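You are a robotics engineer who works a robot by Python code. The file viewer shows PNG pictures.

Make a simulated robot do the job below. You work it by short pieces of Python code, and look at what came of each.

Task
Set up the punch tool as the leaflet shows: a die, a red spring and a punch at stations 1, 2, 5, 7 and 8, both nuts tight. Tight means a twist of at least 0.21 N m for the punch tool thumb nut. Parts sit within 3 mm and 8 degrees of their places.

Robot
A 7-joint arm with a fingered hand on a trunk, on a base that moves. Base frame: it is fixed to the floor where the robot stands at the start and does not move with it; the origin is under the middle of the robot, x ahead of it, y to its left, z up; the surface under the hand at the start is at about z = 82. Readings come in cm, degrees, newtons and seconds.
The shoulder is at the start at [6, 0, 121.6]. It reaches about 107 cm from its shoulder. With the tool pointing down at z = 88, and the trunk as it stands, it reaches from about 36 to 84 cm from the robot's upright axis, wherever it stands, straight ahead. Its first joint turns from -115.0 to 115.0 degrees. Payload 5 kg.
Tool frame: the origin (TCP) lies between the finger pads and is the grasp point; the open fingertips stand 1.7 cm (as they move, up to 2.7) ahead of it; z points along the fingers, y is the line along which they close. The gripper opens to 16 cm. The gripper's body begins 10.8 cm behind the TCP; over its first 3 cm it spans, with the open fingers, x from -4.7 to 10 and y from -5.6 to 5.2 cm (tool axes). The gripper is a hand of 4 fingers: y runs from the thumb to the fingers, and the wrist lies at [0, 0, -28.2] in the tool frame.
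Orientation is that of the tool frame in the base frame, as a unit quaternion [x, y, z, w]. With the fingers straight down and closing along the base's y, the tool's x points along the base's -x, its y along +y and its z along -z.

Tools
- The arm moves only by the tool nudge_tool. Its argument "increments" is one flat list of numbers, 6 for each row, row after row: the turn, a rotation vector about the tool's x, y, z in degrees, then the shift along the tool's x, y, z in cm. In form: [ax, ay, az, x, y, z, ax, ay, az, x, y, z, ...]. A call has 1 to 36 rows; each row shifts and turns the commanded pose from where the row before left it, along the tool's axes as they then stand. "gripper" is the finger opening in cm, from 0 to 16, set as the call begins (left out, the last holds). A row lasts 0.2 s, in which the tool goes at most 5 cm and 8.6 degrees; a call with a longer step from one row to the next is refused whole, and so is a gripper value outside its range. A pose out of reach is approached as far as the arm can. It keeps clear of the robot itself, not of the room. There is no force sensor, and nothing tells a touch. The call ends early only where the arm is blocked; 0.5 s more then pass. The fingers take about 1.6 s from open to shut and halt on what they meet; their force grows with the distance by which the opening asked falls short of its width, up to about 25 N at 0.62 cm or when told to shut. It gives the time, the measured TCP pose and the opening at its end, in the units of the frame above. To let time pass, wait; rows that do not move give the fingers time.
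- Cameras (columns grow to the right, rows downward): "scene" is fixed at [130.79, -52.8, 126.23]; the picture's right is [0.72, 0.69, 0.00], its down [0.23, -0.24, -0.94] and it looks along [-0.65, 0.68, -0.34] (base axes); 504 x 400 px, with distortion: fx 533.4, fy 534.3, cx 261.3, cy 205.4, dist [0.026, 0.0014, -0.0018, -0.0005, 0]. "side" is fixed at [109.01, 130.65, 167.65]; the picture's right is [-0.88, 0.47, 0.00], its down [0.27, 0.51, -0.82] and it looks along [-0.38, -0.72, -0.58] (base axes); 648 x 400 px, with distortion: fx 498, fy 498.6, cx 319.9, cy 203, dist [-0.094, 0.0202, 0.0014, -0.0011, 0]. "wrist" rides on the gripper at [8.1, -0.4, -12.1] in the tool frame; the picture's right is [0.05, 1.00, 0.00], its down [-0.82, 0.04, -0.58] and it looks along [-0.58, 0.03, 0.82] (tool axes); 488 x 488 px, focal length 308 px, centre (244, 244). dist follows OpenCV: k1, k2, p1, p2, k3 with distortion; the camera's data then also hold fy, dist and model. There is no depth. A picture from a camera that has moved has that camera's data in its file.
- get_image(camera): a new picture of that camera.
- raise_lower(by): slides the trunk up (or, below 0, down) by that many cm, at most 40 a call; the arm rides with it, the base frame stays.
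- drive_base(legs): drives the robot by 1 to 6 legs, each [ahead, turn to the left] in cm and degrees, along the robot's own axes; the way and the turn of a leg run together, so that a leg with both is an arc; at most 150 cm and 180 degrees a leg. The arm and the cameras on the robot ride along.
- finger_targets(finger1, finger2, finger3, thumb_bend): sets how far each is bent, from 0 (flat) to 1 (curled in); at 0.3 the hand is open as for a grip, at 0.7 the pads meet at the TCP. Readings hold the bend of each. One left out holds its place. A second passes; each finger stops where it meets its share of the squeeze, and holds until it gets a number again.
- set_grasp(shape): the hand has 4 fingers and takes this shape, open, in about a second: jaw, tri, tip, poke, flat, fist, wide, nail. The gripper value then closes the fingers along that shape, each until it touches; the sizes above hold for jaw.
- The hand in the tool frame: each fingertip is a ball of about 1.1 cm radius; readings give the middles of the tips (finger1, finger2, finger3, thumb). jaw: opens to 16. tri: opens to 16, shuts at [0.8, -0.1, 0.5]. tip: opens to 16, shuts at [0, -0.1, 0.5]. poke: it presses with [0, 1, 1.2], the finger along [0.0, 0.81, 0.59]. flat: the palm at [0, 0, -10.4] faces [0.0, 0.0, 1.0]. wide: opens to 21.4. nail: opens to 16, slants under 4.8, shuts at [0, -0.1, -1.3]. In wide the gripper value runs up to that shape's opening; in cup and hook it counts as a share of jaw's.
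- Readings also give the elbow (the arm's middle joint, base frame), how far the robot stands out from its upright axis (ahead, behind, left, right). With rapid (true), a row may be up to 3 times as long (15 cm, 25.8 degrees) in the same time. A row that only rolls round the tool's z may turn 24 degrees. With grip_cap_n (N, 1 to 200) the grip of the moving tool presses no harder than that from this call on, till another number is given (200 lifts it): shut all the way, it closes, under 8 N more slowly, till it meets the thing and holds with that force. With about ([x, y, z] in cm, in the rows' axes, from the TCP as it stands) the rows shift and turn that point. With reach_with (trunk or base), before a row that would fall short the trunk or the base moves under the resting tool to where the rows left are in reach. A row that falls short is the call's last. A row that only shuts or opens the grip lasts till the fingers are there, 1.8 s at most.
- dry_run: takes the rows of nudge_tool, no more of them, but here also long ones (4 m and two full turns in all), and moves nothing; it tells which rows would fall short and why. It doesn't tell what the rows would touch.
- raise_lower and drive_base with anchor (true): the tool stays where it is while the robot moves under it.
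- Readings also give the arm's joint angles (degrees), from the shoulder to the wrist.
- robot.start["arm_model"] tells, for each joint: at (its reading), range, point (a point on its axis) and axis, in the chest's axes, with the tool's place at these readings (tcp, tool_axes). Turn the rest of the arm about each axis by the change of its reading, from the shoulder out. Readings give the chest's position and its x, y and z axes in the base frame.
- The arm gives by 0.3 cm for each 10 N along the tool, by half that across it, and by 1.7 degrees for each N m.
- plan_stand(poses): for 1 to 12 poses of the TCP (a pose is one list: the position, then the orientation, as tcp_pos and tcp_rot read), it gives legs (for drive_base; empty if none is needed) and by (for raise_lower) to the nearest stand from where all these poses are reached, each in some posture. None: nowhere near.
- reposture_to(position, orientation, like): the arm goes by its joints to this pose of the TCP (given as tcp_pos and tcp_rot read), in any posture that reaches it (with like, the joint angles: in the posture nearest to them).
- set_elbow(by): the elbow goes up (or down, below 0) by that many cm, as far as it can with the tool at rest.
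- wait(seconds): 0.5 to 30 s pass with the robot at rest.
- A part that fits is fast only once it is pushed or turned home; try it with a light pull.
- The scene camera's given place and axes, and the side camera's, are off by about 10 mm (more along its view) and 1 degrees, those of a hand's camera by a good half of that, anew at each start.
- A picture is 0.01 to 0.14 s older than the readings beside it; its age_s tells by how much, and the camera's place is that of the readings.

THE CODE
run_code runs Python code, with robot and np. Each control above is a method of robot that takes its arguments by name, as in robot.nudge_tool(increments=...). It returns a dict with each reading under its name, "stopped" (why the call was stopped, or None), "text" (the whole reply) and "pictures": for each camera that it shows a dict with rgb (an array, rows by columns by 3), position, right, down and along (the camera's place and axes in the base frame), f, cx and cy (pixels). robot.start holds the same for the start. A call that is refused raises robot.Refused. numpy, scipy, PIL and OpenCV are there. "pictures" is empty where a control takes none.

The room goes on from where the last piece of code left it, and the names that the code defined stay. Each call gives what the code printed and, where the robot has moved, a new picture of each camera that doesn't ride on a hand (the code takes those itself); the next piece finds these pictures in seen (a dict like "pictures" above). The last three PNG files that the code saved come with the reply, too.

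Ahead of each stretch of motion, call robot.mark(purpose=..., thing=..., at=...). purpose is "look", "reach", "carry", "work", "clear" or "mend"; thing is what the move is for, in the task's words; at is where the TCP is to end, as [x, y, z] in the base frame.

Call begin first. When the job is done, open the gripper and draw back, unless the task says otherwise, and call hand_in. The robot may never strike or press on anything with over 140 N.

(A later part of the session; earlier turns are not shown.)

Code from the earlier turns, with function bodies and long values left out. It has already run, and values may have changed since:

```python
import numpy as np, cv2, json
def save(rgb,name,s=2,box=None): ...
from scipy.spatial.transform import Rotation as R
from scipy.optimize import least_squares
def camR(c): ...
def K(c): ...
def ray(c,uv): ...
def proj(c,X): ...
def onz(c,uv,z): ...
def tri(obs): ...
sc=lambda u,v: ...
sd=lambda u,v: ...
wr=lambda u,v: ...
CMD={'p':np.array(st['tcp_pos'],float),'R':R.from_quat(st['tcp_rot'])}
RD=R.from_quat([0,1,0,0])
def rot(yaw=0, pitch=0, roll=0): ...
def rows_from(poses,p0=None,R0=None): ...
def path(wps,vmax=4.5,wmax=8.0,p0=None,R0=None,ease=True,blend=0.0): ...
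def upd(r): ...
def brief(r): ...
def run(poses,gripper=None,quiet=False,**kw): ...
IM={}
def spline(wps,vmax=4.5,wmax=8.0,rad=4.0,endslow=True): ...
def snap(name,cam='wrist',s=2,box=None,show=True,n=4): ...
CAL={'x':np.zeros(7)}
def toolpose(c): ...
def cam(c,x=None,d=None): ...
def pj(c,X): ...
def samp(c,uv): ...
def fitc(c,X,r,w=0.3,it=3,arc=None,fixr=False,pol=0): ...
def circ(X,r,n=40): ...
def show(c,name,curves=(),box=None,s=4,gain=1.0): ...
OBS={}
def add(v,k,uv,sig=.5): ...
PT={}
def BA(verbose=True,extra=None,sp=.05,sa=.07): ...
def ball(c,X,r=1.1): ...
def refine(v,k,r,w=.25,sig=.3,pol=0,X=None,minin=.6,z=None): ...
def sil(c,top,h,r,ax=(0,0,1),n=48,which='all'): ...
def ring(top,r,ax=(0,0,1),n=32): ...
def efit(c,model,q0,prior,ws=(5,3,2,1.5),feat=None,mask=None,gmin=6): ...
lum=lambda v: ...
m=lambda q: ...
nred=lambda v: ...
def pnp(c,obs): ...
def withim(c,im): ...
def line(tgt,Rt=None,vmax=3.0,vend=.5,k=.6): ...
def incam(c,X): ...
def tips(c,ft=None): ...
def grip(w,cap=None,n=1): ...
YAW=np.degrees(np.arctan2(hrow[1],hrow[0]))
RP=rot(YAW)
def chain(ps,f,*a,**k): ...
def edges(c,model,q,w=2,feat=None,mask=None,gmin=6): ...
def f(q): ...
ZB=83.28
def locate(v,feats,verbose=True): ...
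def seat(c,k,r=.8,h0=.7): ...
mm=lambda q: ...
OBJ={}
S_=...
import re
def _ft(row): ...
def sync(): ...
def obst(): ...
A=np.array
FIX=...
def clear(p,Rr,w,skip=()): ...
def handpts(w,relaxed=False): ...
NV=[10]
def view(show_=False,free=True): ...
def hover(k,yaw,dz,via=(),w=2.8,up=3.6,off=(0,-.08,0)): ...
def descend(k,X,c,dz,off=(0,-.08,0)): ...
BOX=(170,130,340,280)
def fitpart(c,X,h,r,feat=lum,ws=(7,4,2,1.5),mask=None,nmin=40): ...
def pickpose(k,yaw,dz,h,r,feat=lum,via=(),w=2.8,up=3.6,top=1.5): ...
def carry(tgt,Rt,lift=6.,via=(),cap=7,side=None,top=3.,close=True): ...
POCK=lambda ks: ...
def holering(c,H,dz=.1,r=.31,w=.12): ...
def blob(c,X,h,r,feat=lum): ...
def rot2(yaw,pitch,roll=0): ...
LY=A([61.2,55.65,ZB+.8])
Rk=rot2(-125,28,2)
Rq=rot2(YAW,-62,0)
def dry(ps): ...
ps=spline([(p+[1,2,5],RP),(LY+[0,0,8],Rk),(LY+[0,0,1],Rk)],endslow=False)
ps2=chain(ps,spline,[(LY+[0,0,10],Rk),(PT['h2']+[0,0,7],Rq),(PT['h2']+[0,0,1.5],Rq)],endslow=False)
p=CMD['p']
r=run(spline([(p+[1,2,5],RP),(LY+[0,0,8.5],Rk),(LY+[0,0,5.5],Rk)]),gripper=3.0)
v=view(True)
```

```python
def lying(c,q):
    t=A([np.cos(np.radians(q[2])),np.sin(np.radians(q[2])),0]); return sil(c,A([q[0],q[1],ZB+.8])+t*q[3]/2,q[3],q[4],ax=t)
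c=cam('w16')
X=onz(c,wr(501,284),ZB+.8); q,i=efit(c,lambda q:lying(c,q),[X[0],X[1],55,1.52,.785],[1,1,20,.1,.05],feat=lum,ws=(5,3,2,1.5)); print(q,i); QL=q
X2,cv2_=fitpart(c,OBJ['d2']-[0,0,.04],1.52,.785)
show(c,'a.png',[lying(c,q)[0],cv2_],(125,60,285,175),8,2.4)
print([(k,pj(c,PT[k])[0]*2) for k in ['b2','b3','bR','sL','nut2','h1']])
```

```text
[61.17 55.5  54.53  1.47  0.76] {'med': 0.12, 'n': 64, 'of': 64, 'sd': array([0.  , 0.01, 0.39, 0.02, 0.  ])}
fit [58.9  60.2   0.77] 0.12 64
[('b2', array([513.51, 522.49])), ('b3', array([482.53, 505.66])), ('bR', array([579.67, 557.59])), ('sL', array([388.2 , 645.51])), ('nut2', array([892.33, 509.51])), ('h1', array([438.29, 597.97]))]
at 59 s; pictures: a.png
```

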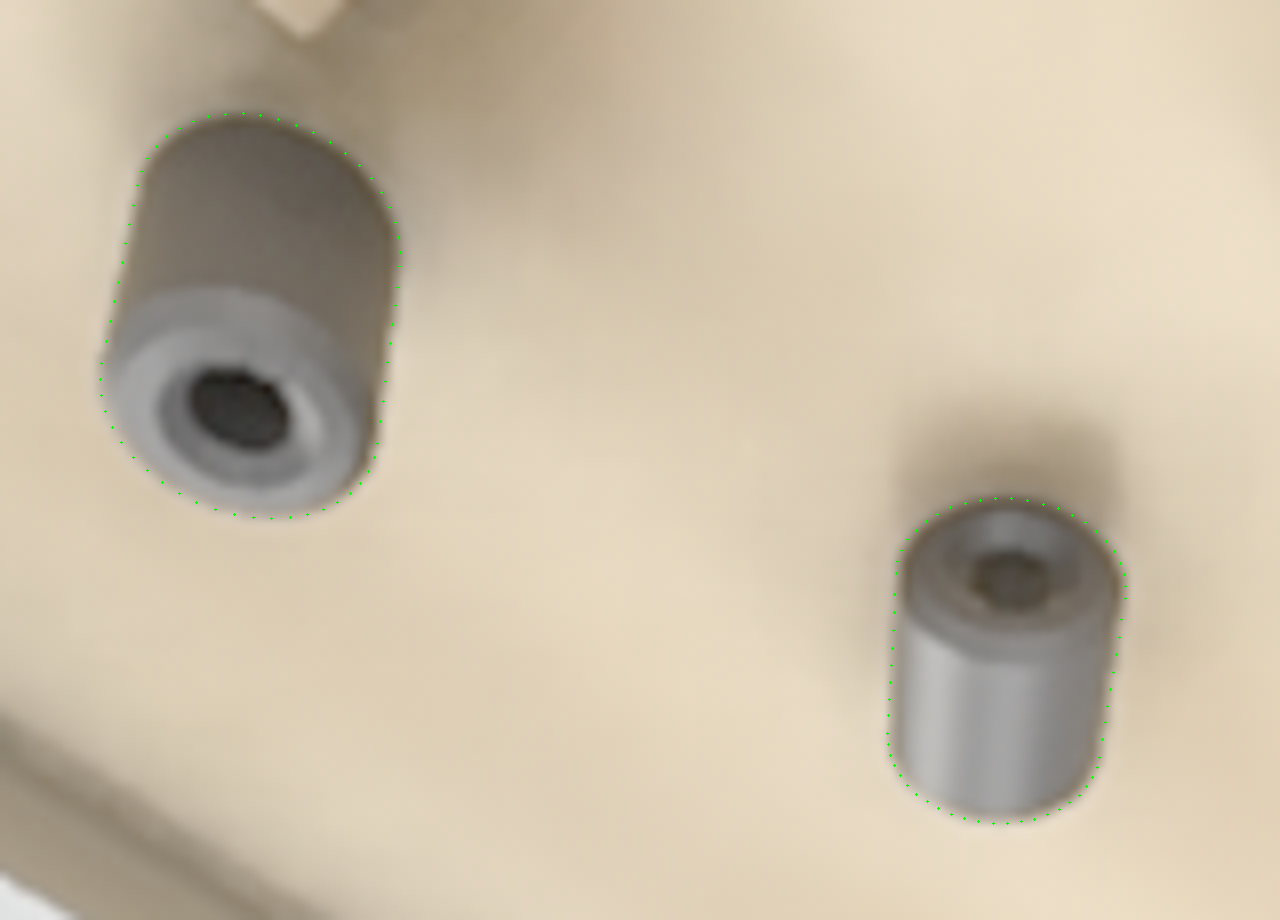

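```python
OFF=A([-.14,.05,-.04])   # usual commanded minus measured
def cmdprior(v):
    c=IM[v]; p,Rt=toolpose(c); return .6*(c['cmd'][0]-OFF-p)
for k,p in dict(b2=(513,520),b3=(482,503),bR=(580,555),nut2=(892,507),sL=(388,644),b4=(447,485)).items(): add('w16',k,wr(*p),.5)
def dark(v,k,w=4,sig=.3):
    c=cam(v); u0,v0=np.round(OBS[v,k][0] if (v,k) in OBS else pj(c,PT[k])[0]).astype(int); pa=lum(np.asarray(c['rgb'],float))[v0-w:v0+w+1,u0-w:u0+w+1]
    wt=np.clip((np.median(pa)+pa.min())/2-pa,0,None); yy,xx=np.mgrid[-w:w+1,-w:w+1]; add(v,k,(u0+(wt*xx).sum()/wt.sum(),v0+(wt*yy).sum()/wt.sum()),sig)
for k in ['b2','b3','b4','bR']: dark('w16',k,5)
for i,p in {7:(306,410),8:(243,377),9:(168,338)}.items(): add('w16','b%d'%i,wr(*p)); dark('w16','b%d'%i,8)
for i,p in {5:(222,416),6:(161,348),7:(90,268)}.items(): print(i,pj(cam('w11'),PT['b5'])*2); add('w11','b%d'%(i+1),wr(*p)); dark('w11','b%d'%(i+1),9)
print(onz(cam('w11'),wr(222,416),84.35),onz(cam('w16'),wr(306,410),84.35),PT['b6'])
```

```text
5 [[274.16 476.79]]
6 [[274.16 476.79]]
7 [[274.16 476.79]]
[52.63 51.63 84.35] [52.55 54.41 84.35] [52.59 51.6  84.36]
at 59 s; pictures: none, as the robot has not moved
```

```python
def BA(verbose=True,zeta=(.2,.15),sp=.075,sa=.06):
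    views=sorted({v for v,k in OBS}); names=sorted({k for v,k in OBS})
    names=[k for k in names if sum((v,k) in OBS for v in views)>=2]
    for k in names:
        if k not in PT: PT[k]=tri([(cam(v),OBS[v,k][0]) for v in views if (v,k) in OBS])[0]
    idx={v:[(i,k) for i,k in enumerate(names) if (v,k) in OBS] for v in views}
    D0=A([np.r_[cmdprior(v) if int(v[1:])>10 and not IM[v].get('contact') else np.zeros(3),0,0,0] for v in views])
    hi=[i for i,k in enumerate(names) if re.fullmatch(r'h\d',k)]; bi=[i for i,k in enumerate(names) if re.fullmatch(r'b[\dRL]',k)]
    def f(q,parts=False):
        x=q[:7]; D=q[7:7+6*len(views)].reshape(-1,6); X=q[7+6*len(views):].reshape(-1,3); out=[];pp={}
        for v,d in zip(views,D):
            if not idx[v]: continue
            c=cam(v,x,d); e=pj(c,X[[i for i,k in idx[v]]])-A([OBS[v,k][0] for i,k in idx[v]]); pp[v]=e
            out.append((e/A([OBS[v,k][1] for i,k in idx[v]])[:,None]).ravel())
        out+=[(x-A([0,0,zeta[0],0,0,0,0]))/A([.4,.4,zeta[1],.5,.5,.5,.1]),((D-D0)/A([sp,sp,sp,sa,sa,sa])).ravel(),(X[hi,2]-X[hi,2].mean())/.01,(X[bi,2]-X[bi,2].mean())/.02]
        return pp if parts else np.concatenate(out)
    q0=np.r_[CAL['x'],np.concatenate([IM[v].get('d',np.zeros(6)) for v in views]),np.concatenate([PT[k] for k in names])]
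    s=least_squares(f,q0,loss='soft_l1',f_scale=2.); q=s.x; CAL['x']=q[:7]
    for v,d in zip(views,q[7:7+6*len(views)].reshape(-1,6)): IM[v]['d']=d
    for k,X in zip(names,q[7+6*len(views):].reshape(-1,3)): PT[k]=X
    sd_=np.sqrt(np.diag(np.linalg.inv(s.jac.T@s.jac))); print('cal',np.round(q[:7],3).tolist(),'sd',sd_[:7])
    if verbose:
        for (v,e),d0 in zip(f(q,True).items(),D0): print(v,'rms %.2f'%np.sqrt((e**2).mean()),'d',IM[v]['d']-d0,[(k,np.round(x,1).tolist()) for (i,k),x in zip(idx[v],e) if np.abs(x).max()>2.5*OBS[v,k][1]])
        print({k:np.round(PT[k],2).tolist() for k in names})
for v,d in [('w11',dict(b2=(400,617),bR=(481,707),r4=(541,536),nut1=(668,798),wh2=(712,867))),('w12',dict(b2=(391,698),b3=(348,655),bR=(483,789),b5=(175,484),b6=(96,406),r4=(554,614)))]:
    for k,p in d.items():
        if np.linalg.norm(pj(cam(v),PT[k])[0]-wr(*p))<3: add(v,k,wr(*p),.6)
        else: print('skip',v,k,pj(cam(v),PT[k])[0]*2)
BA(False,zeta=(0,.4)); BA()
```

```text
skip w12 b5 [242.18 551.68]
skip w12 b6 [175.63 486.55]
cal [-0.45, -0.506, 0.322, -0.451, 0.183, -0.112, -0.01] sd [0.07 0.07 0.21 0.1  0.1  0.09 0.1 ]
cal [-0.451, -0.502, 0.267, -0.446, 0.184, -0.112, -0.008] sd [0.07 0.06 0.13 0.1  0.1  0.09 0.1 ]
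w0 rms 0.16 d [-0.03  0.01  0.02  0.01  0.    0.01] []
w1 rms 0.29 d [ 0.03 -0.01  0.06 -0.01 -0.02  0.02] []
w10 rms 0.20 d [ 0.06 -0.06 -0.05  0.01 -0.01  0.  ] []
w11 rms 0.14 d [-0.02  0.04  0.02 -0.    0.01 -0.  ] []
w12 rms 0.19 d [ 0.01 -0.01 -0.01  0.01 -0.    0.  ] []
w16 rms 0.09 d [-0.02 -0.02  0.03  0.01  0.    0.  ] []
w3 rms 0.13 d [-0.05  0.05 -0.02  0.    0.01 -0.01] []
w4 rms 0.25 d [ 0.05 -0.05  0.01 -0.    0.   -0.  ] []
w5 rms 0.39 d [-0.07  0.03 -0.03 -0.   -0.   -0.  ] []
w7 rms 0.05 d [ 0.03  0.02 -0.02  0.   -0.01 -0.02] []
{'b2': [53.65, 41.64, 84.07], 'b3': [53.4, 44.12, 84.07], 'b4': [53.13, 46.62, 84.07], 'b5': [52.85, 49.09, 84.07], 'b6': [52.59, 51.59, 84.07], 'b7': [52.32, 54.05, 84.07], 'b8': [52.04, 56.54, 84.06], 'b9': [51.78, 59.04, 84.06], 'bR': [54.37, 35.17, 84.08], 'cFR': [81.63, 12.1, 83.1], 'd1': [60.81, 49.68, 84.55], 'die5': [78.69, 13.83, 84.4], 'h1': [44.85, 35.9, 85.09], 'h2': [45.13, 33.41, 85.09], 'h3': [45.41, 30.93, 85.09], 'h4': [45.7, 28.46, 85.09], 'h5': [45.99, 25.97, 85.09], 'h6': [46.27, 23.48, 85.09], 'h7': [46.55, 21.0, 85.09], 'h8': [46.83, 18.52, 85.09], 'h9': [47.11, 16.04, 85.09], 'lab': [33.88, 48.0, 82.97], 'nut1': [60.38, 25.02, 84.37], 'nut2': [69.74, 33.48, 84.45], 'p1': [71.52, 29.22, 85.96], 'p2': [72.15, 25.24, 86.29], 'p3': [72.99, 21.25, 86.21], 'p4': [73.6, 17.38, 86.52], 'p5': [74.36, 13.49, 86.8], 'r4': [60.1, 43.67, 84.35], 'red5': [57.21, 19.54, 84.43], 'sL': [44.35, 39.83, 88.68], 'sR': [47.55, 12.1, 88.85], 'wh2': [61.07, 15.99, 84.16]}
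at 59 s; pictures: none, as the robot has not moved
```

```python
ZT=85.09; ZB=83.07; ZBAR=84.07
for k in OBJ: OBJ[k][2]={'d':ZB+1.6,'r':ZB+1.35,'s':ZB+1.17,'n':ZB+1.33,'p':86.55}[k[0]]
for k in ['st1','st2','bar','rack','base','sL','sR']: FIX[k]=FIX[k][:3]+(FIX[k][3]-.24,)
def view(show_=False,free=True):
    NV[0]+=1; v='w%d'%NV[0]; c=snap(v,show=show_); p,Rt=toolpose(c); e=CMD['p']-p
    c['contact']=not free; c['d']=np.r_[(cmdprior(v) if free and np.linalg.norm(e)<.6 else 0*e),0,0,0]
    print(v,'cmd-meas',e,(CMD['R']*Rt.inv()).as_rotvec(degrees=True)); return v
c=cam('w16'); q,i=efit(c,lambda q:lying(c,q),QL,[1,1,20,.1,.05],feat=lum,ws=(5,3,2,1.5)); print(q,i); QL=q
X2,_=fitpart(c,OBJ['d2']-[0,0,.05],1.5,.785); OBJ['d2'][:2]=X2[:2]
t=A([np.cos(np.radians(q[2])),np.sin(np.radians(q[2])),0]); Rk=rot2(q[2]-180,28,2); MID=A([0,-.08,.565])
want=A([q[0],q[1],ZB+1.13])+.28*t-Rk.apply(MID); print(want,clear(want,Rk,3.0),want+Rk.apply([3,12.5,-1.5]))
r=run(line(CMD['p']+want-c['tp'],Rk)); print(r['fingertips'])
v=view(True); c=cam(v); q,i=efit(c,lambda q:lying(c,q),QL,[1,1,20,.1,.05],feat=lum,ws=(5,3,2,1.5)); print(q,i,want,c['tp'])
print('pinch middle from the die centre',c['tp']+c['tR'].apply(MID)-[q[0],q[1],ZB+.8])
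show(c,'a.png',[lying(c,q)[0]]+tips(c),BOX,5,1.8); s=snap('s','scene',9,(320,170,420,225),n=6)
```

```text
[61.11 55.27 54.49  1.48  0.77] {'med': 0.12, 'n': 64, 'of': 64, 'sd': array([0.  , 0.01, 0.39, 0.02, 0.  ])}
fit [58.82 59.99  0.78] 0.12 64
[61.48 55.67 84.7 ] (0.0, 'd2') [73.6  51.15 85.05]
t 60.3 tcp [61.44, 55.81, 85.05] rpy [   1.66  -28.07 -126.33] w 2.93 stopped None J [7.6, 81.3, -28.0, 39.4, -19.1, 105.3, 26.5]
[[2.96, 12.47, -1.5], [0.04, 2.72, 0.71], [-3.01, 12.43, -1.53], [0.03, -2.74, 0.32]]
w17 cmd-meas [-0.11  0.13 -0.41] [-0.2  -0.26 -0.19]
[61.33 55.76 54.85  1.41  0.74] {'med': 0.12, 'n': 64, 'of': 64, 'sd': array([0.  , 0.01, 0.31, 0.02, 0.  ])} [61.48 55.67 84.7 ] [61.47 55.7  84.75]
pinch middle from the die centre [-0.07 -0.24  0.38]
at 60 s; pictures: scene, side, w17.png, a.png, s.png
```

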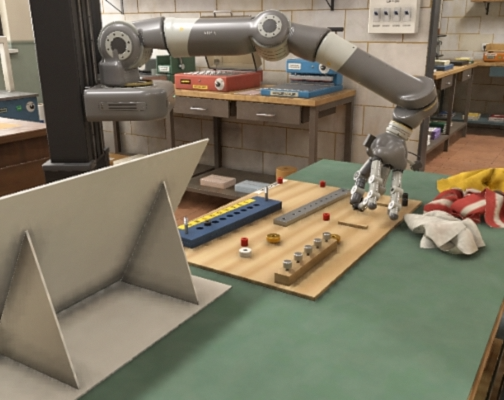

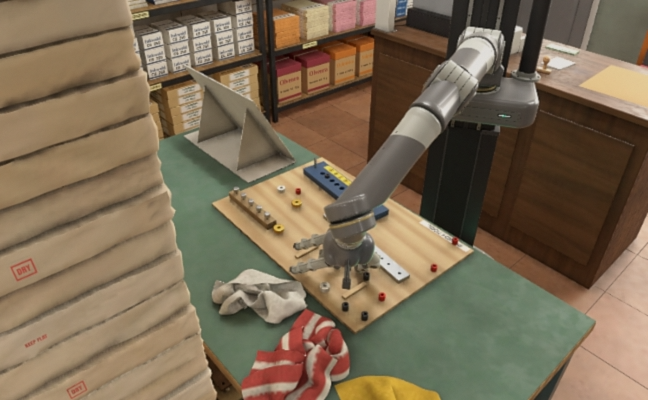

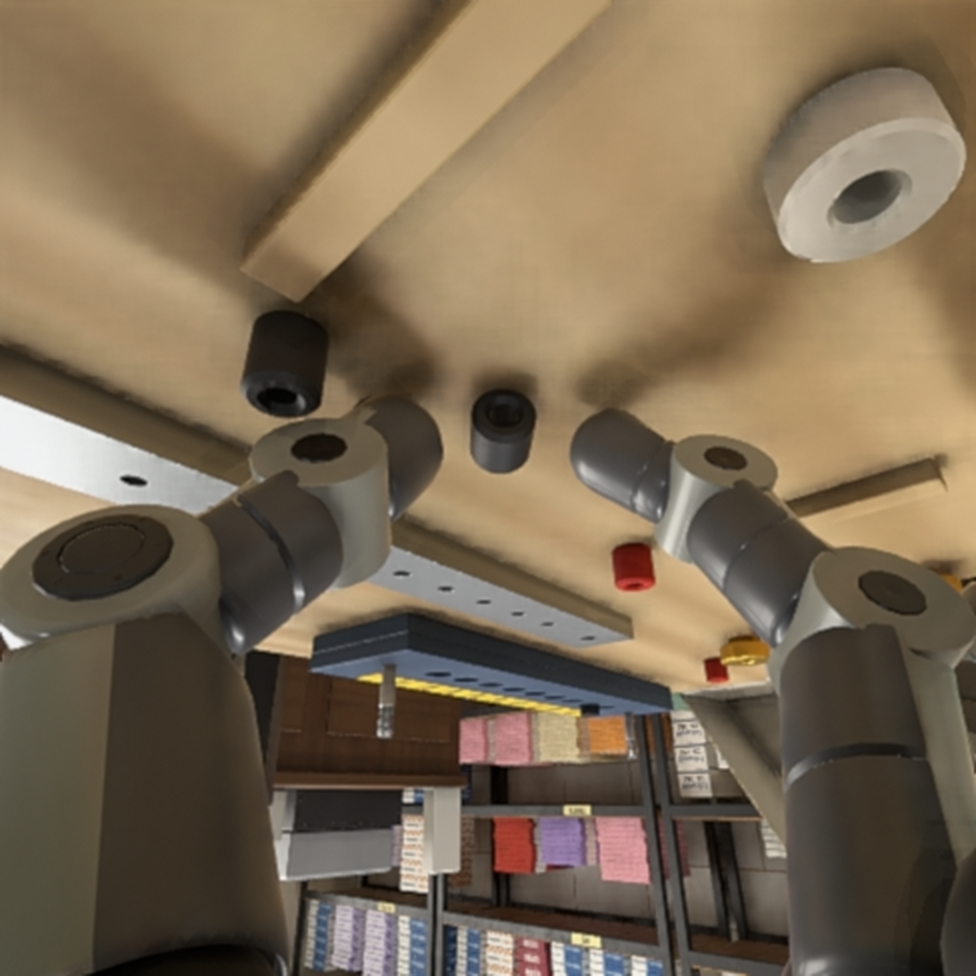

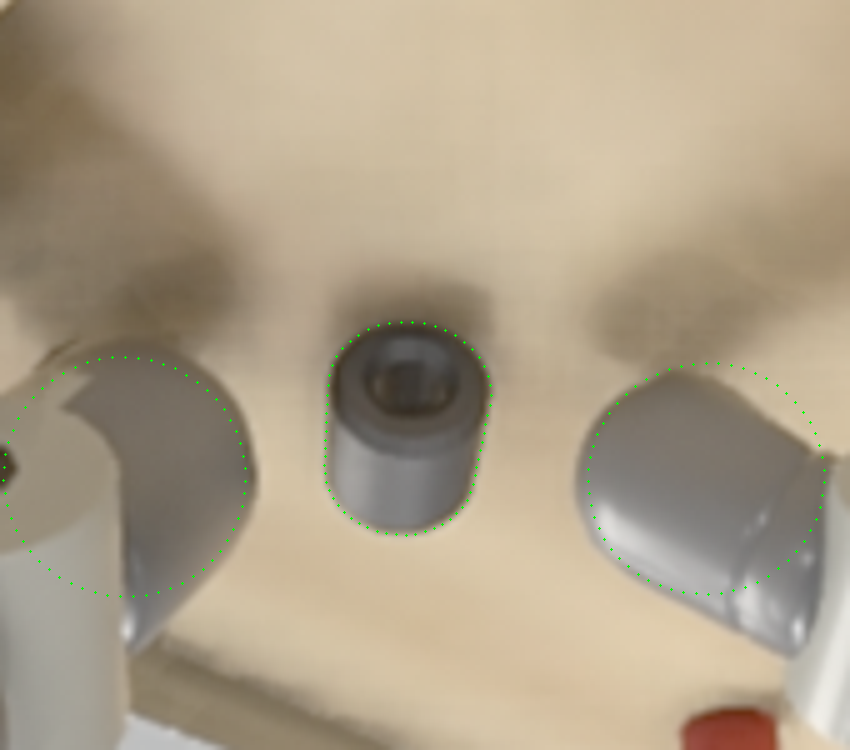

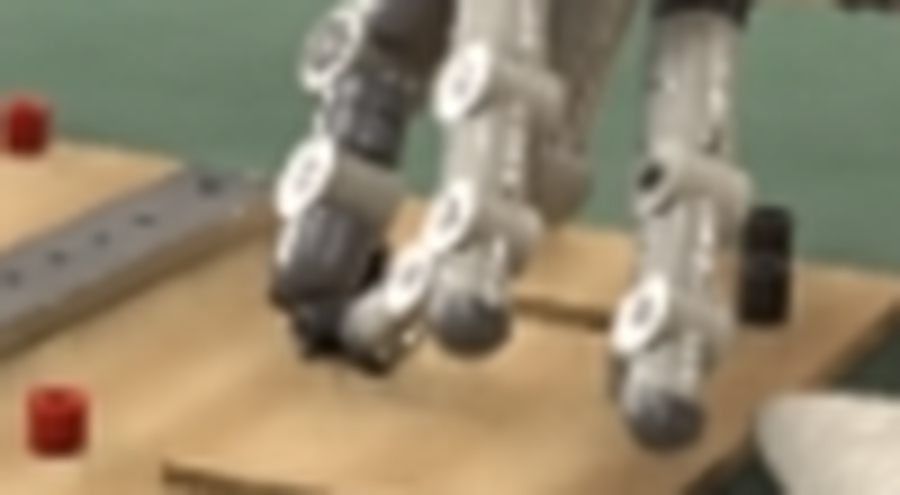

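```python
IM['w17']['contact']=True
for k,p in dict(b2=(517,614),bR=(589,638),sL=(385,735),b9=(132,480),r4=(635,583),b5=(401,573),b4=(445,589),b3=(484,602)).items():
    print(k,pj(cam('w17'),PT[k])[0]*2,p)
def relocate(v,obs):
    X=A([PT[k] for k in obs]); U=A([obs[k] for k in obs]); s=least_squares(lambda d:np.r_[(pj(cam(v,d=d),X)-U).ravel()/.4,d/A([.1,.1,.1,.06,.06,.06])],np.zeros(6),loss='soft_l1'); IM[v]['d']=s.x; print(s.x,np.round(s.fun[:-6]*.4,1)); return cam(v)
c=relocate('w17',{k:wr(*p) for k,p in dict(b2=(517,614),bR=(589,638),sL=(385,735),b9=(132,480),b5=(401,573),b4=(445,589),b3=(484,602)).items()})
q,i=efit(c,lambda q:lying(c,q),QL,[1,1,20,.1,.05],feat=lum,ws=(5,3,2,1.5)); print(q,i,c['tp']); Q17=q
X2,_=fitpart(c,OBJ['d2']-[0,0,.05],1.5,.785)
def knuckle(p,Rr,y=-4.1):
    th=np.linspace(0,2*np.pi,90); Pk=np.vstack([np.c_[np.full(90,x),y+1.3*np.cos(th),-2+1.3*np.sin(th)] for x in np.linspace(-1.3,1.3,14)]); W=p+Rr.apply(Pk)
    m_=np.linalg.norm(W[:,:2]-X2[:2],axis=1)<.7; return W[m_,2].min()-(ZB+1.6) if m_.any() else 9
print('now',knuckle(c['tp'],c['tR']))
for pit,rol in [(28,2),(28,-1),(25,-1),(25,-2),(24,-2.5)]:
    Rr=rot2(54.6-180,pit,rol); w=A([q[0],q[1],0])+.28*t-Rr.apply(MID); w[2]=ZB+1.12-Rr.apply([0,1.65,.64])[2]
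    print(pit,rol,w,'knuckle %.2f %.2f'%(knuckle(w,Rr),knuckle(w,Rr,-3.4)),'spare bottom %.2f'%((w+Rr.apply([3,12.47,-1.5]))[2]-1.1-ZB),'mid %.2f'%((w+Rr.apply(MID))[2]-ZB-.8))
```

```text
b2 [517.37 617.94] (517, 614)
bR [588.73 641.91] (589, 638)
sL [384.02 738.38] (385, 735)
b9 [131.82 487.54] (132, 480)
r4 [635.11 589.09] (635, 583)
b5 [401.43 578.77] (401, 573)
b4 [445.55 593.55] (445, 589)
b3 [484.03 606.5 ] (484, 602)
[ 0.01 -0.03 -0.01  0.   -0.01 -0.01] [ 0.1 -0.1 -0.2  0.2 -0.4 -0.2 -0.   0.   0.2  0.3  0.2 -0.1 -0.  -0. ]
[61.15 55.4  54.84  1.45  0.76] {'med': 0.11, 'n': 64, 'of': 64, 'sd': array([0.  , 0.01, 0.31, 0.02, 0.  ])} [61.46 55.63 84.96]
fit [58.82 59.99  0.77] 0.13 63
now 0.1840853169347838
28 2 [61.52 55.81 84.7 ] knuckle -0.11 0.02 spare bottom 0.88 mid 0.33
28 -1 [61.54 55.79 84.78] knuckle 0.19 0.36 spare bottom 0.31 mid 0.42
25 -1 [61.53 55.77 84.8 ] knuckle 0.29 0.46 spare bottom 0.50 mid 0.42
25 -2 [61.53 55.77 84.83] knuckle 0.39 0.56 spare bottom 0.31 mid 0.45
24 -2.5 [61.53 55.76 84.85] knuckle 0.47 0.64 spare bottom 0.28 mid 0.46
at 60 s; pictures: none, as the robot has not moved
```

```python
Rk=rot2(54.7-180,25,-1.3); w=A([61.12,55.33,0])+.28*t-Rk.apply(MID); w[2]=ZB+1.12-Rk.apply([0,1.65,.64])[2]
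tgt=w+A([-.16,.12,-.1]); p=CMD['p']; print(p,tgt)
r=run([((p+tgt)/2+[0,0,.2],Rk),(tgt,Rk)]); print(r['fingertips'])
v=view(); c=cam(v); q,i=efit(c,lambda q:lying(c,q),QL,[1,1,20,.1,.05],feat=lum,ws=(5,3,2,1.5)); print(q,i,w,c['tp'])
print('pinch middle from the die centre',c['tp']+c['tR'].apply(MID)-[q[0],q[1],ZB+.8])
show(c,'a.png',[lying(c,q)[0]]+tips(c),(100,130,340,280),5,1.8); s=snap('s','scene',9,(320,170,420,225),n=6)
```

```text
[61.35 55.78 84.57] [61.34 55.82 84.71]
t 61.0 tcp [61.59, 55.75, 84.86] rpy [  -1.15  -24.83 -124.73] w 3.06 stopped None J [8.6, 78.5, -26.0, 43.9, -15.7, 100.3, 26.1]
[[2.96, 12.47, -1.5], [0.0, 2.56, 0.52], [-3.01, 12.43, -1.53], [-0.04, -2.83, 0.34]]
w18 cmd-meas [-0.29  0.13 -0.21] [ 0.03  0.26 -0.11]
[61.22 55.6  54.78  1.45  0.75] {'med': 0.12, 'n': 64, 'of': 64, 'sd': array([0.  , 0.01, 0.32, 0.02, 0.  ])} [61.5  55.7  84.81] [61.54 55.74 84.81]
pinch middle from the die centre [ 0.11 -0.    0.43]
at 61 s; pictures: scene, side, a.png, s.png
```

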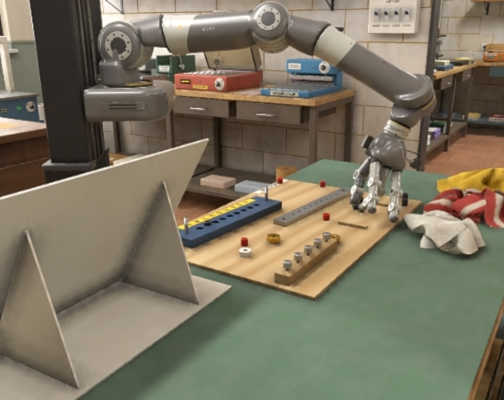

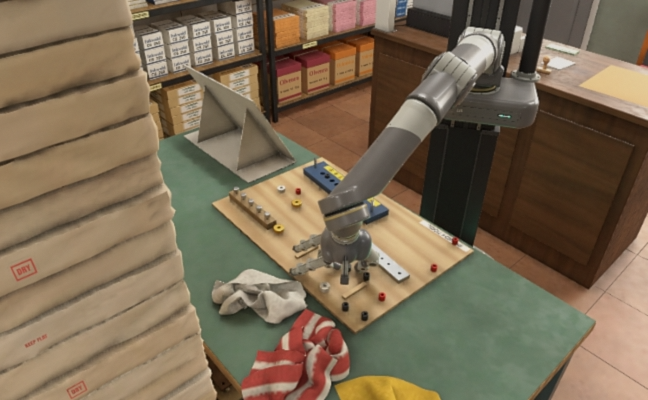

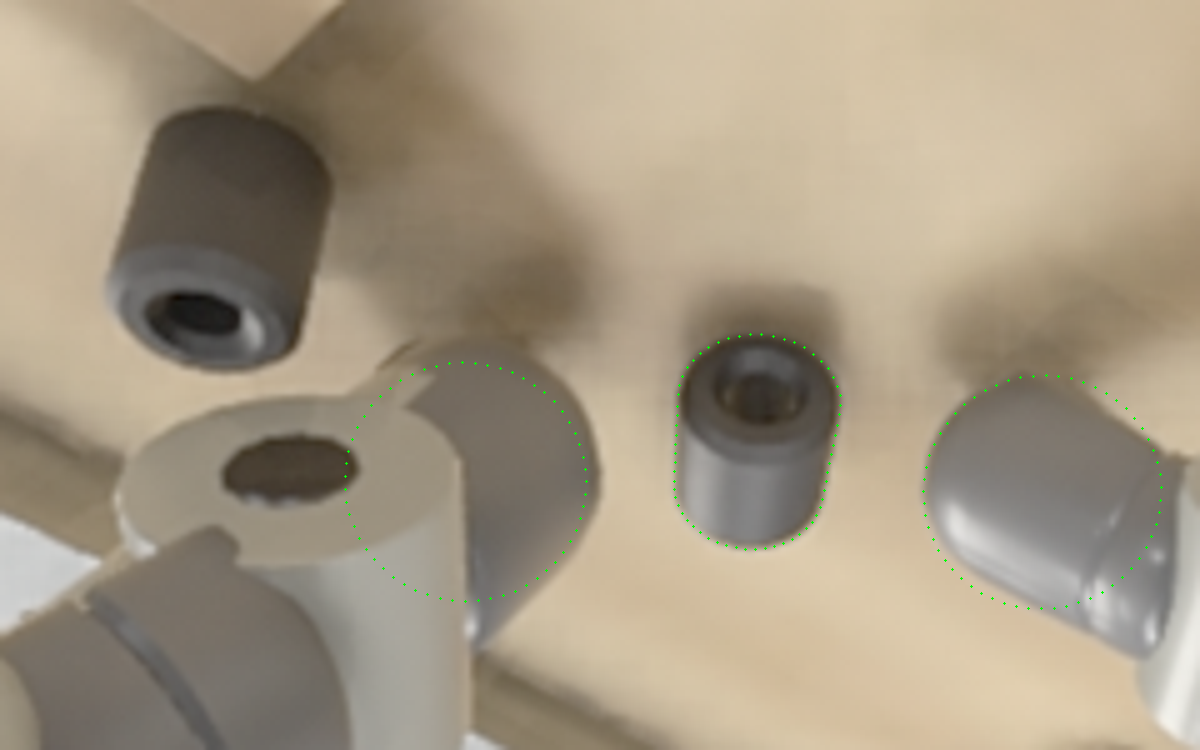

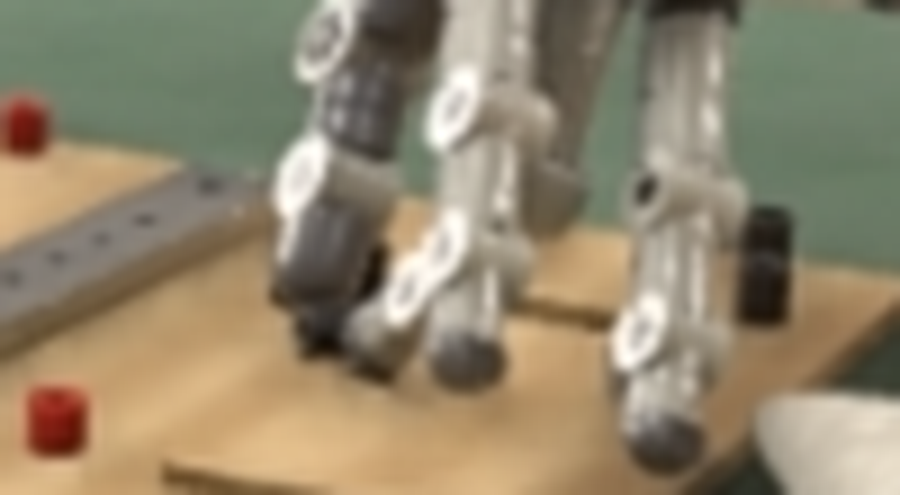

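```python
def auto_dark(v,ks,w=5):
    o={}
    for k in ks:
        c=cam(v); u0,v0=np.round(pj(c,PT[k])[0]).astype(int); pa=lum(np.asarray(c['rgb'],float))[v0-3:v0+4,u0-w:u0+w+1]
        wt=np.clip((np.percentile(pa,80)+pa.min())/2-pa,0,None); yy,xx=np.mgrid[-3:4,-w:w+1]; o[k]=A((u0+(wt*xx).sum()/wt.sum(),v0+(wt*yy).sum()/wt.sum()))
    return o
IM['w18']['contact']=True; IM['w18']['d']=np.zeros(6)
c=relocate('w18',auto_dark('w18',['b2','b3','b4','b5','bR']))
q,i=efit(c,lambda q:lying(c,q),QL,[1,1,20,.1,.05],feat=lum,ws=(5,3,2,1.5)); print(q,i,c['tp'])
e=c['tp']+c['tR'].apply(MID)-[q[0],q[1],ZB+.8]; print('pinch middle from the die centre',e,e@t)
Q18=q; CEN=incam(c,[q[0],q[1],ZB+.8]); AX=c['tR'].inv().apply([np.cos(np.radians(q[2])),np.sin(np.radians(q[2])),0]); print(CEN,AX)
r=grip(0,7); print(r['fingertips'],r['bend'])
r=upd(robot.finger_targets(finger1=0,finger3=0)); brief(r); print(r['fingertips'],r['bend'])
v=view(free=False); c=cam(v)
def inhand(c,cen,ax,h=1.48,r=.775): return sil(c,c['tp']+c['tR'].apply(cen+ax*h/2),h,r,ax=c['tR'].apply(ax))
show(c,'a.png',[inhand(c,CEN,AX)[0]],(100,130,340,280),5,1.8); s=snap('s','scene',9,(320,170,420,225),n=6)
```

```text
[-0.04  0.    0.03  0.01  0.   -0.  ] [-0.  -0.   0.  -0.1 -0.2  0.1  0.1  0.1  0.  -0.1]
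[61.17 55.39 54.8   1.47  0.76] {'med': 0.12, 'n': 64, 'of': 64, 'sd': array([0.  , 0.01, 0.32, 0.02, 0.  ])} [61.59 55.69 84.95]
pinch middle from the die centre [0.21 0.16 0.56] 0.24959822810029914
[ 0.01 -0.15  1.18] [ 0.91  0.   -0.42]
t 62.3 tcp [61.66, 55.81, 85.03] rpy [  -0.88  -24.84 -124.79] w 0.65 stopped None J [8.5, 78.4, -26.1, 44.0, -15.7, 100.1, 26.2]
[[2.96, 12.47, -1.5], [-0.02, 1.62, 0.76], [-3.01, 12.43, -1.53], [-0.05, -1.66, 0.37]] [0.01, 0.67, 0.01, 0.68]
t 63.2 tcp [61.33, 55.85, 84.84] rpy [  -1.32  -24.88 -124.69] w 13.28 stopped None J [8.6, 78.5, -26.0, 43.9, -15.7, 100.2, 26.1]
[[2.93, 12.75, -1.69], [0.0, 1.46, 0.68], [-3.06, 12.69, -1.69], [-0.05, -1.66, 0.37]] [0.0, 0.68, 0.0, 0.67]
w19 cmd-meas [-0.32 -0.01 -0.17] [-0.06  0.24  0.05]
at 63 s; pictures: scene, side, a.png, s.png
```

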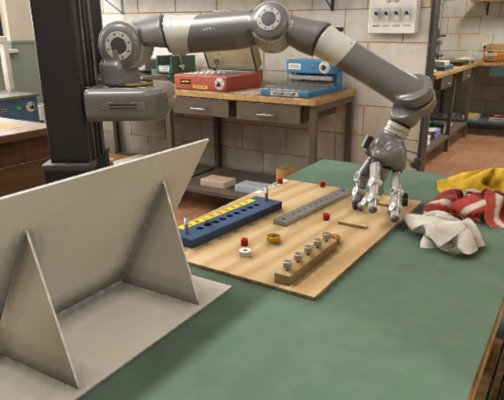

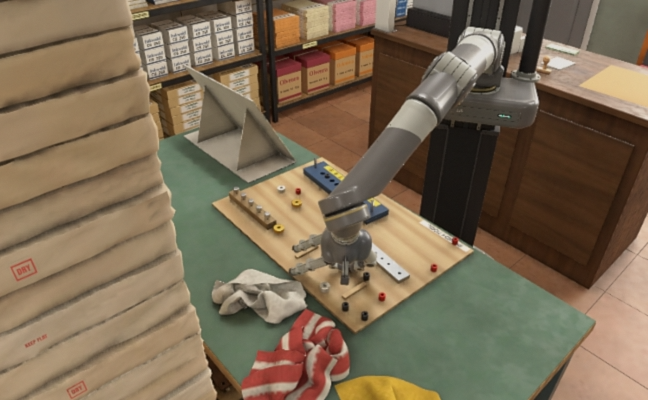

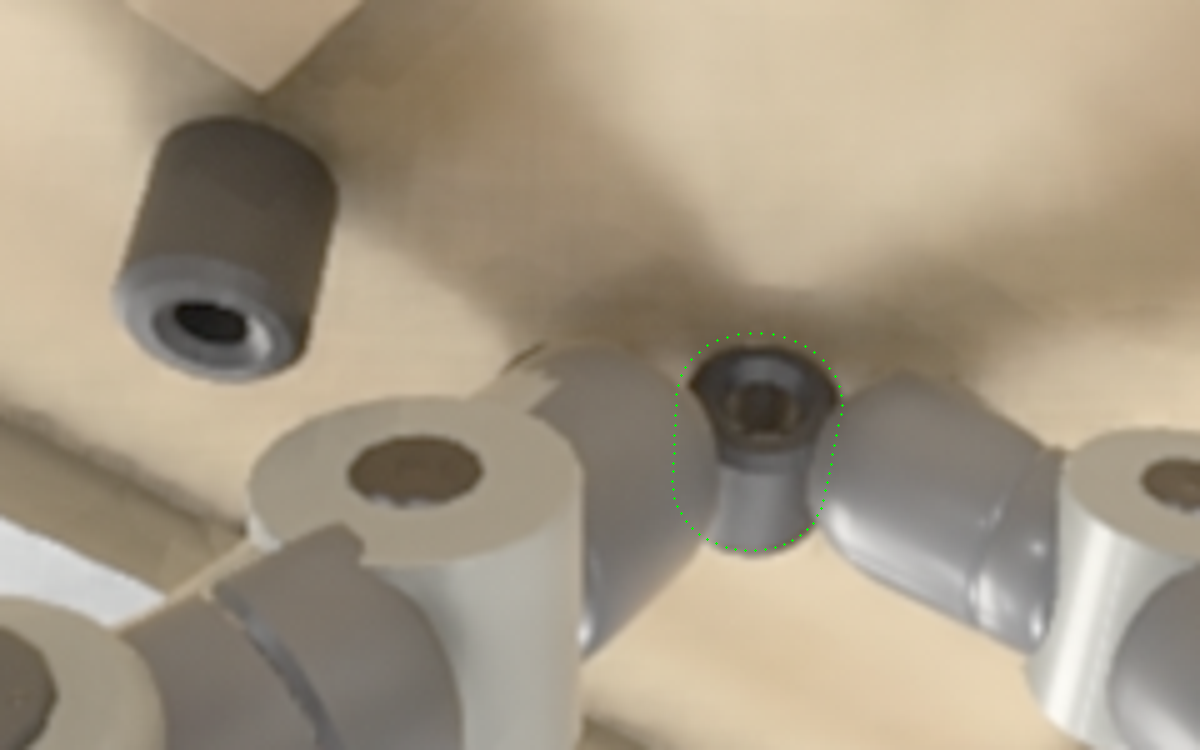

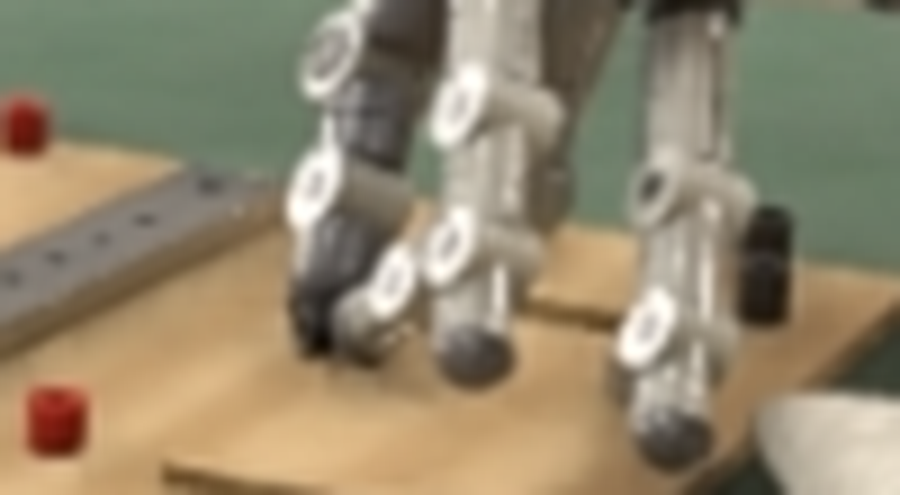

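```python
robot.mark(purpose='carry',thing='die',at=[45.2,33.4,86.4])
p=CMD['p']
r=run([(p+[0,0,z],Rk) for z in (.3,.7,1.3,2.2,3.2,4)]); print(r['fingertips'],r['bend'])
v=view(); c=cam(v)
show(c,'a.png',[inhand(c,CEN,AX)[0]],(190,170,320,270),8,1.8); s=snap('s','scene',9,(320,160,420,225),n=6)
```

```text
t 64.8 tcp [61.56, 55.72, 88.74] rpy [  -1.32  -24.88 -124.69] w 13.29 stopped None J [7.9, 74.4, -26.6, 46.3, -17.2, 102.6, 24.3]
[[2.93, 12.75, -1.69], [0.0, 1.46, 0.68], [-3.06, 12.69, -1.69], [-0.05, -1.66, 0.37]] [0.0, 0.68, 0.0, 0.67]
w20 cmd-meas [-0.28  0.03 -0.11] [-0.1   0.33 -0.01]
at 65 s; pictures: scene, side, a.png, s.png
```

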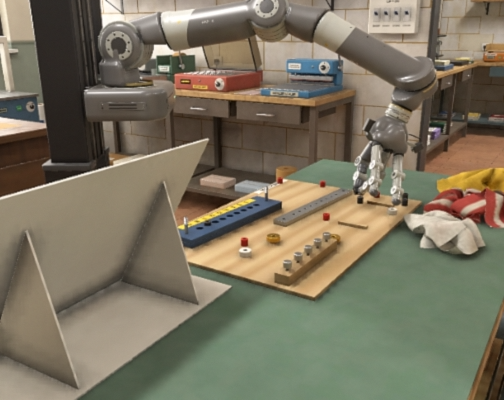

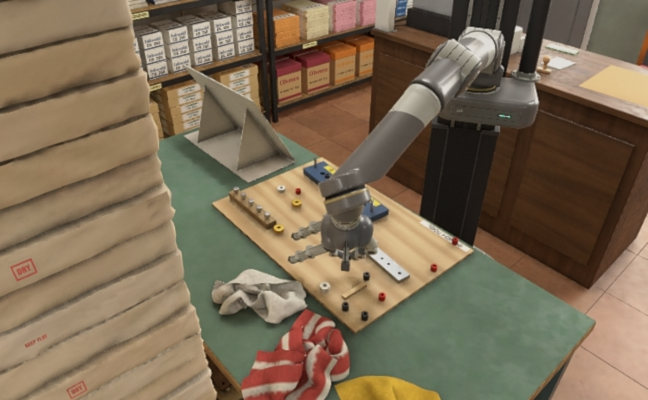

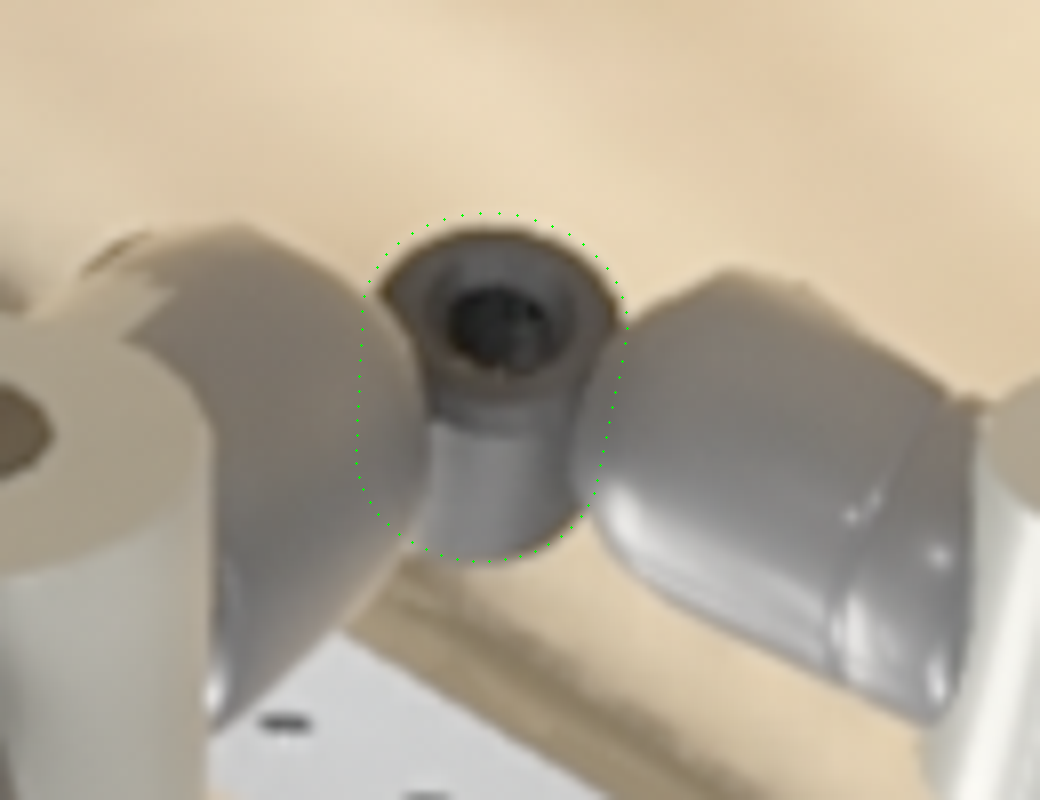

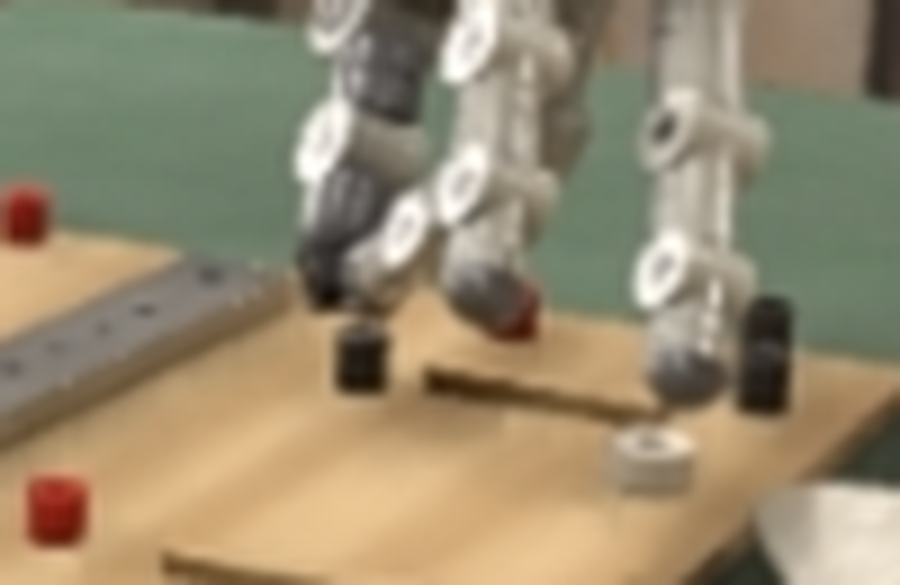

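```python
sync()
c=cam('w20'); up_t=cam('w18')['tR'].inv().apply([0,0,1])
def m_in(q,c=c): return inhand(c,CEN+up_t*q[0]+A([0,q[1],0]),AX,1.47,.76)
q,i=efit(c,m_in,[0,0],[.3,.1],feat=lum,mask=lambda uv,X,N:np.abs(uv[:,0]-251.5)<9.5,ws=(3,2,1.5)); print(q,i)
CEN2=CEN+up_t*q[0]+A([0,q[1],0]); print(CEN2,AX)
pit=-np.degrees(np.arctan2(AX[0],-AX[2])); Rq=rot2(YAW,pit,0); print(pit,Rq.apply(AX))
BOT=CEN2-.8*AX
tgt=A([*PT['h2'][:2],ZT+1.2])-Rq.apply(BOT); p=CMD['p']; print(tgt)
ps=spline([(p+[-2,-2,4],Rk),(tgt+[2,0,6.5],Rq),(tgt+[0,0,3],Rq),(tgt,Rq)],rad=3); dry(ps)
r=run(ps); print(r['fingertips'],r['elbow'])
v=view(True); c=cam(v)
show(c,'a.png',[inhand(c,CEN2,AX,1.47,.76)[0]]+[circ(PT['h%d'%i],.825) for i in (1,2,3,4)],(180,130,330,330),5,2); s=snap('s','scene',7,(150,150,310,260),n=6)
```

```text
sync [0.07 0.02 0.04] [ 0.04 -0.    0.01]
[ 0.07 -0.02] {'med': 0.19, 'n': 18, 'of': 64, 'sd': array([0.01, 0.01])}
[-0.02 -0.17  1.12] [ 0.91  0.   -0.42]
-65.13004399938728 [0. 0. 1.]
[45.41 32.43 87.58]
16 every row is in reach
fingertips at the last pose, as now bent (base frame): [[58.0, 33.5, 91.0], [46.8, 33.1, 87.3], [58.3, 31.0, 85.6], [43.6, 32.6, 87.4]]
t 68.4 tcp [45.31, 32.39, 87.7] rpy [ -0.19  65.43 -84.15] w 13.06 stopped None J [85.4, 63.2, 14.1, 102.5, 18.6, 78.8, -91.0]
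[[2.93, 12.75, -1.69], [-0.07, 0.94, 0.4], [-3.06, 12.69, -1.69], [-0.06, -1.34, 0.34]] [31.69, 7.67, 135.34]
w21 cmd-meas [ 0.03 -0.17 -0.15] [-0.19 -0.05  0.16]
at 68 s; pictures: scene, side, w21.png, a.png, s.png
```

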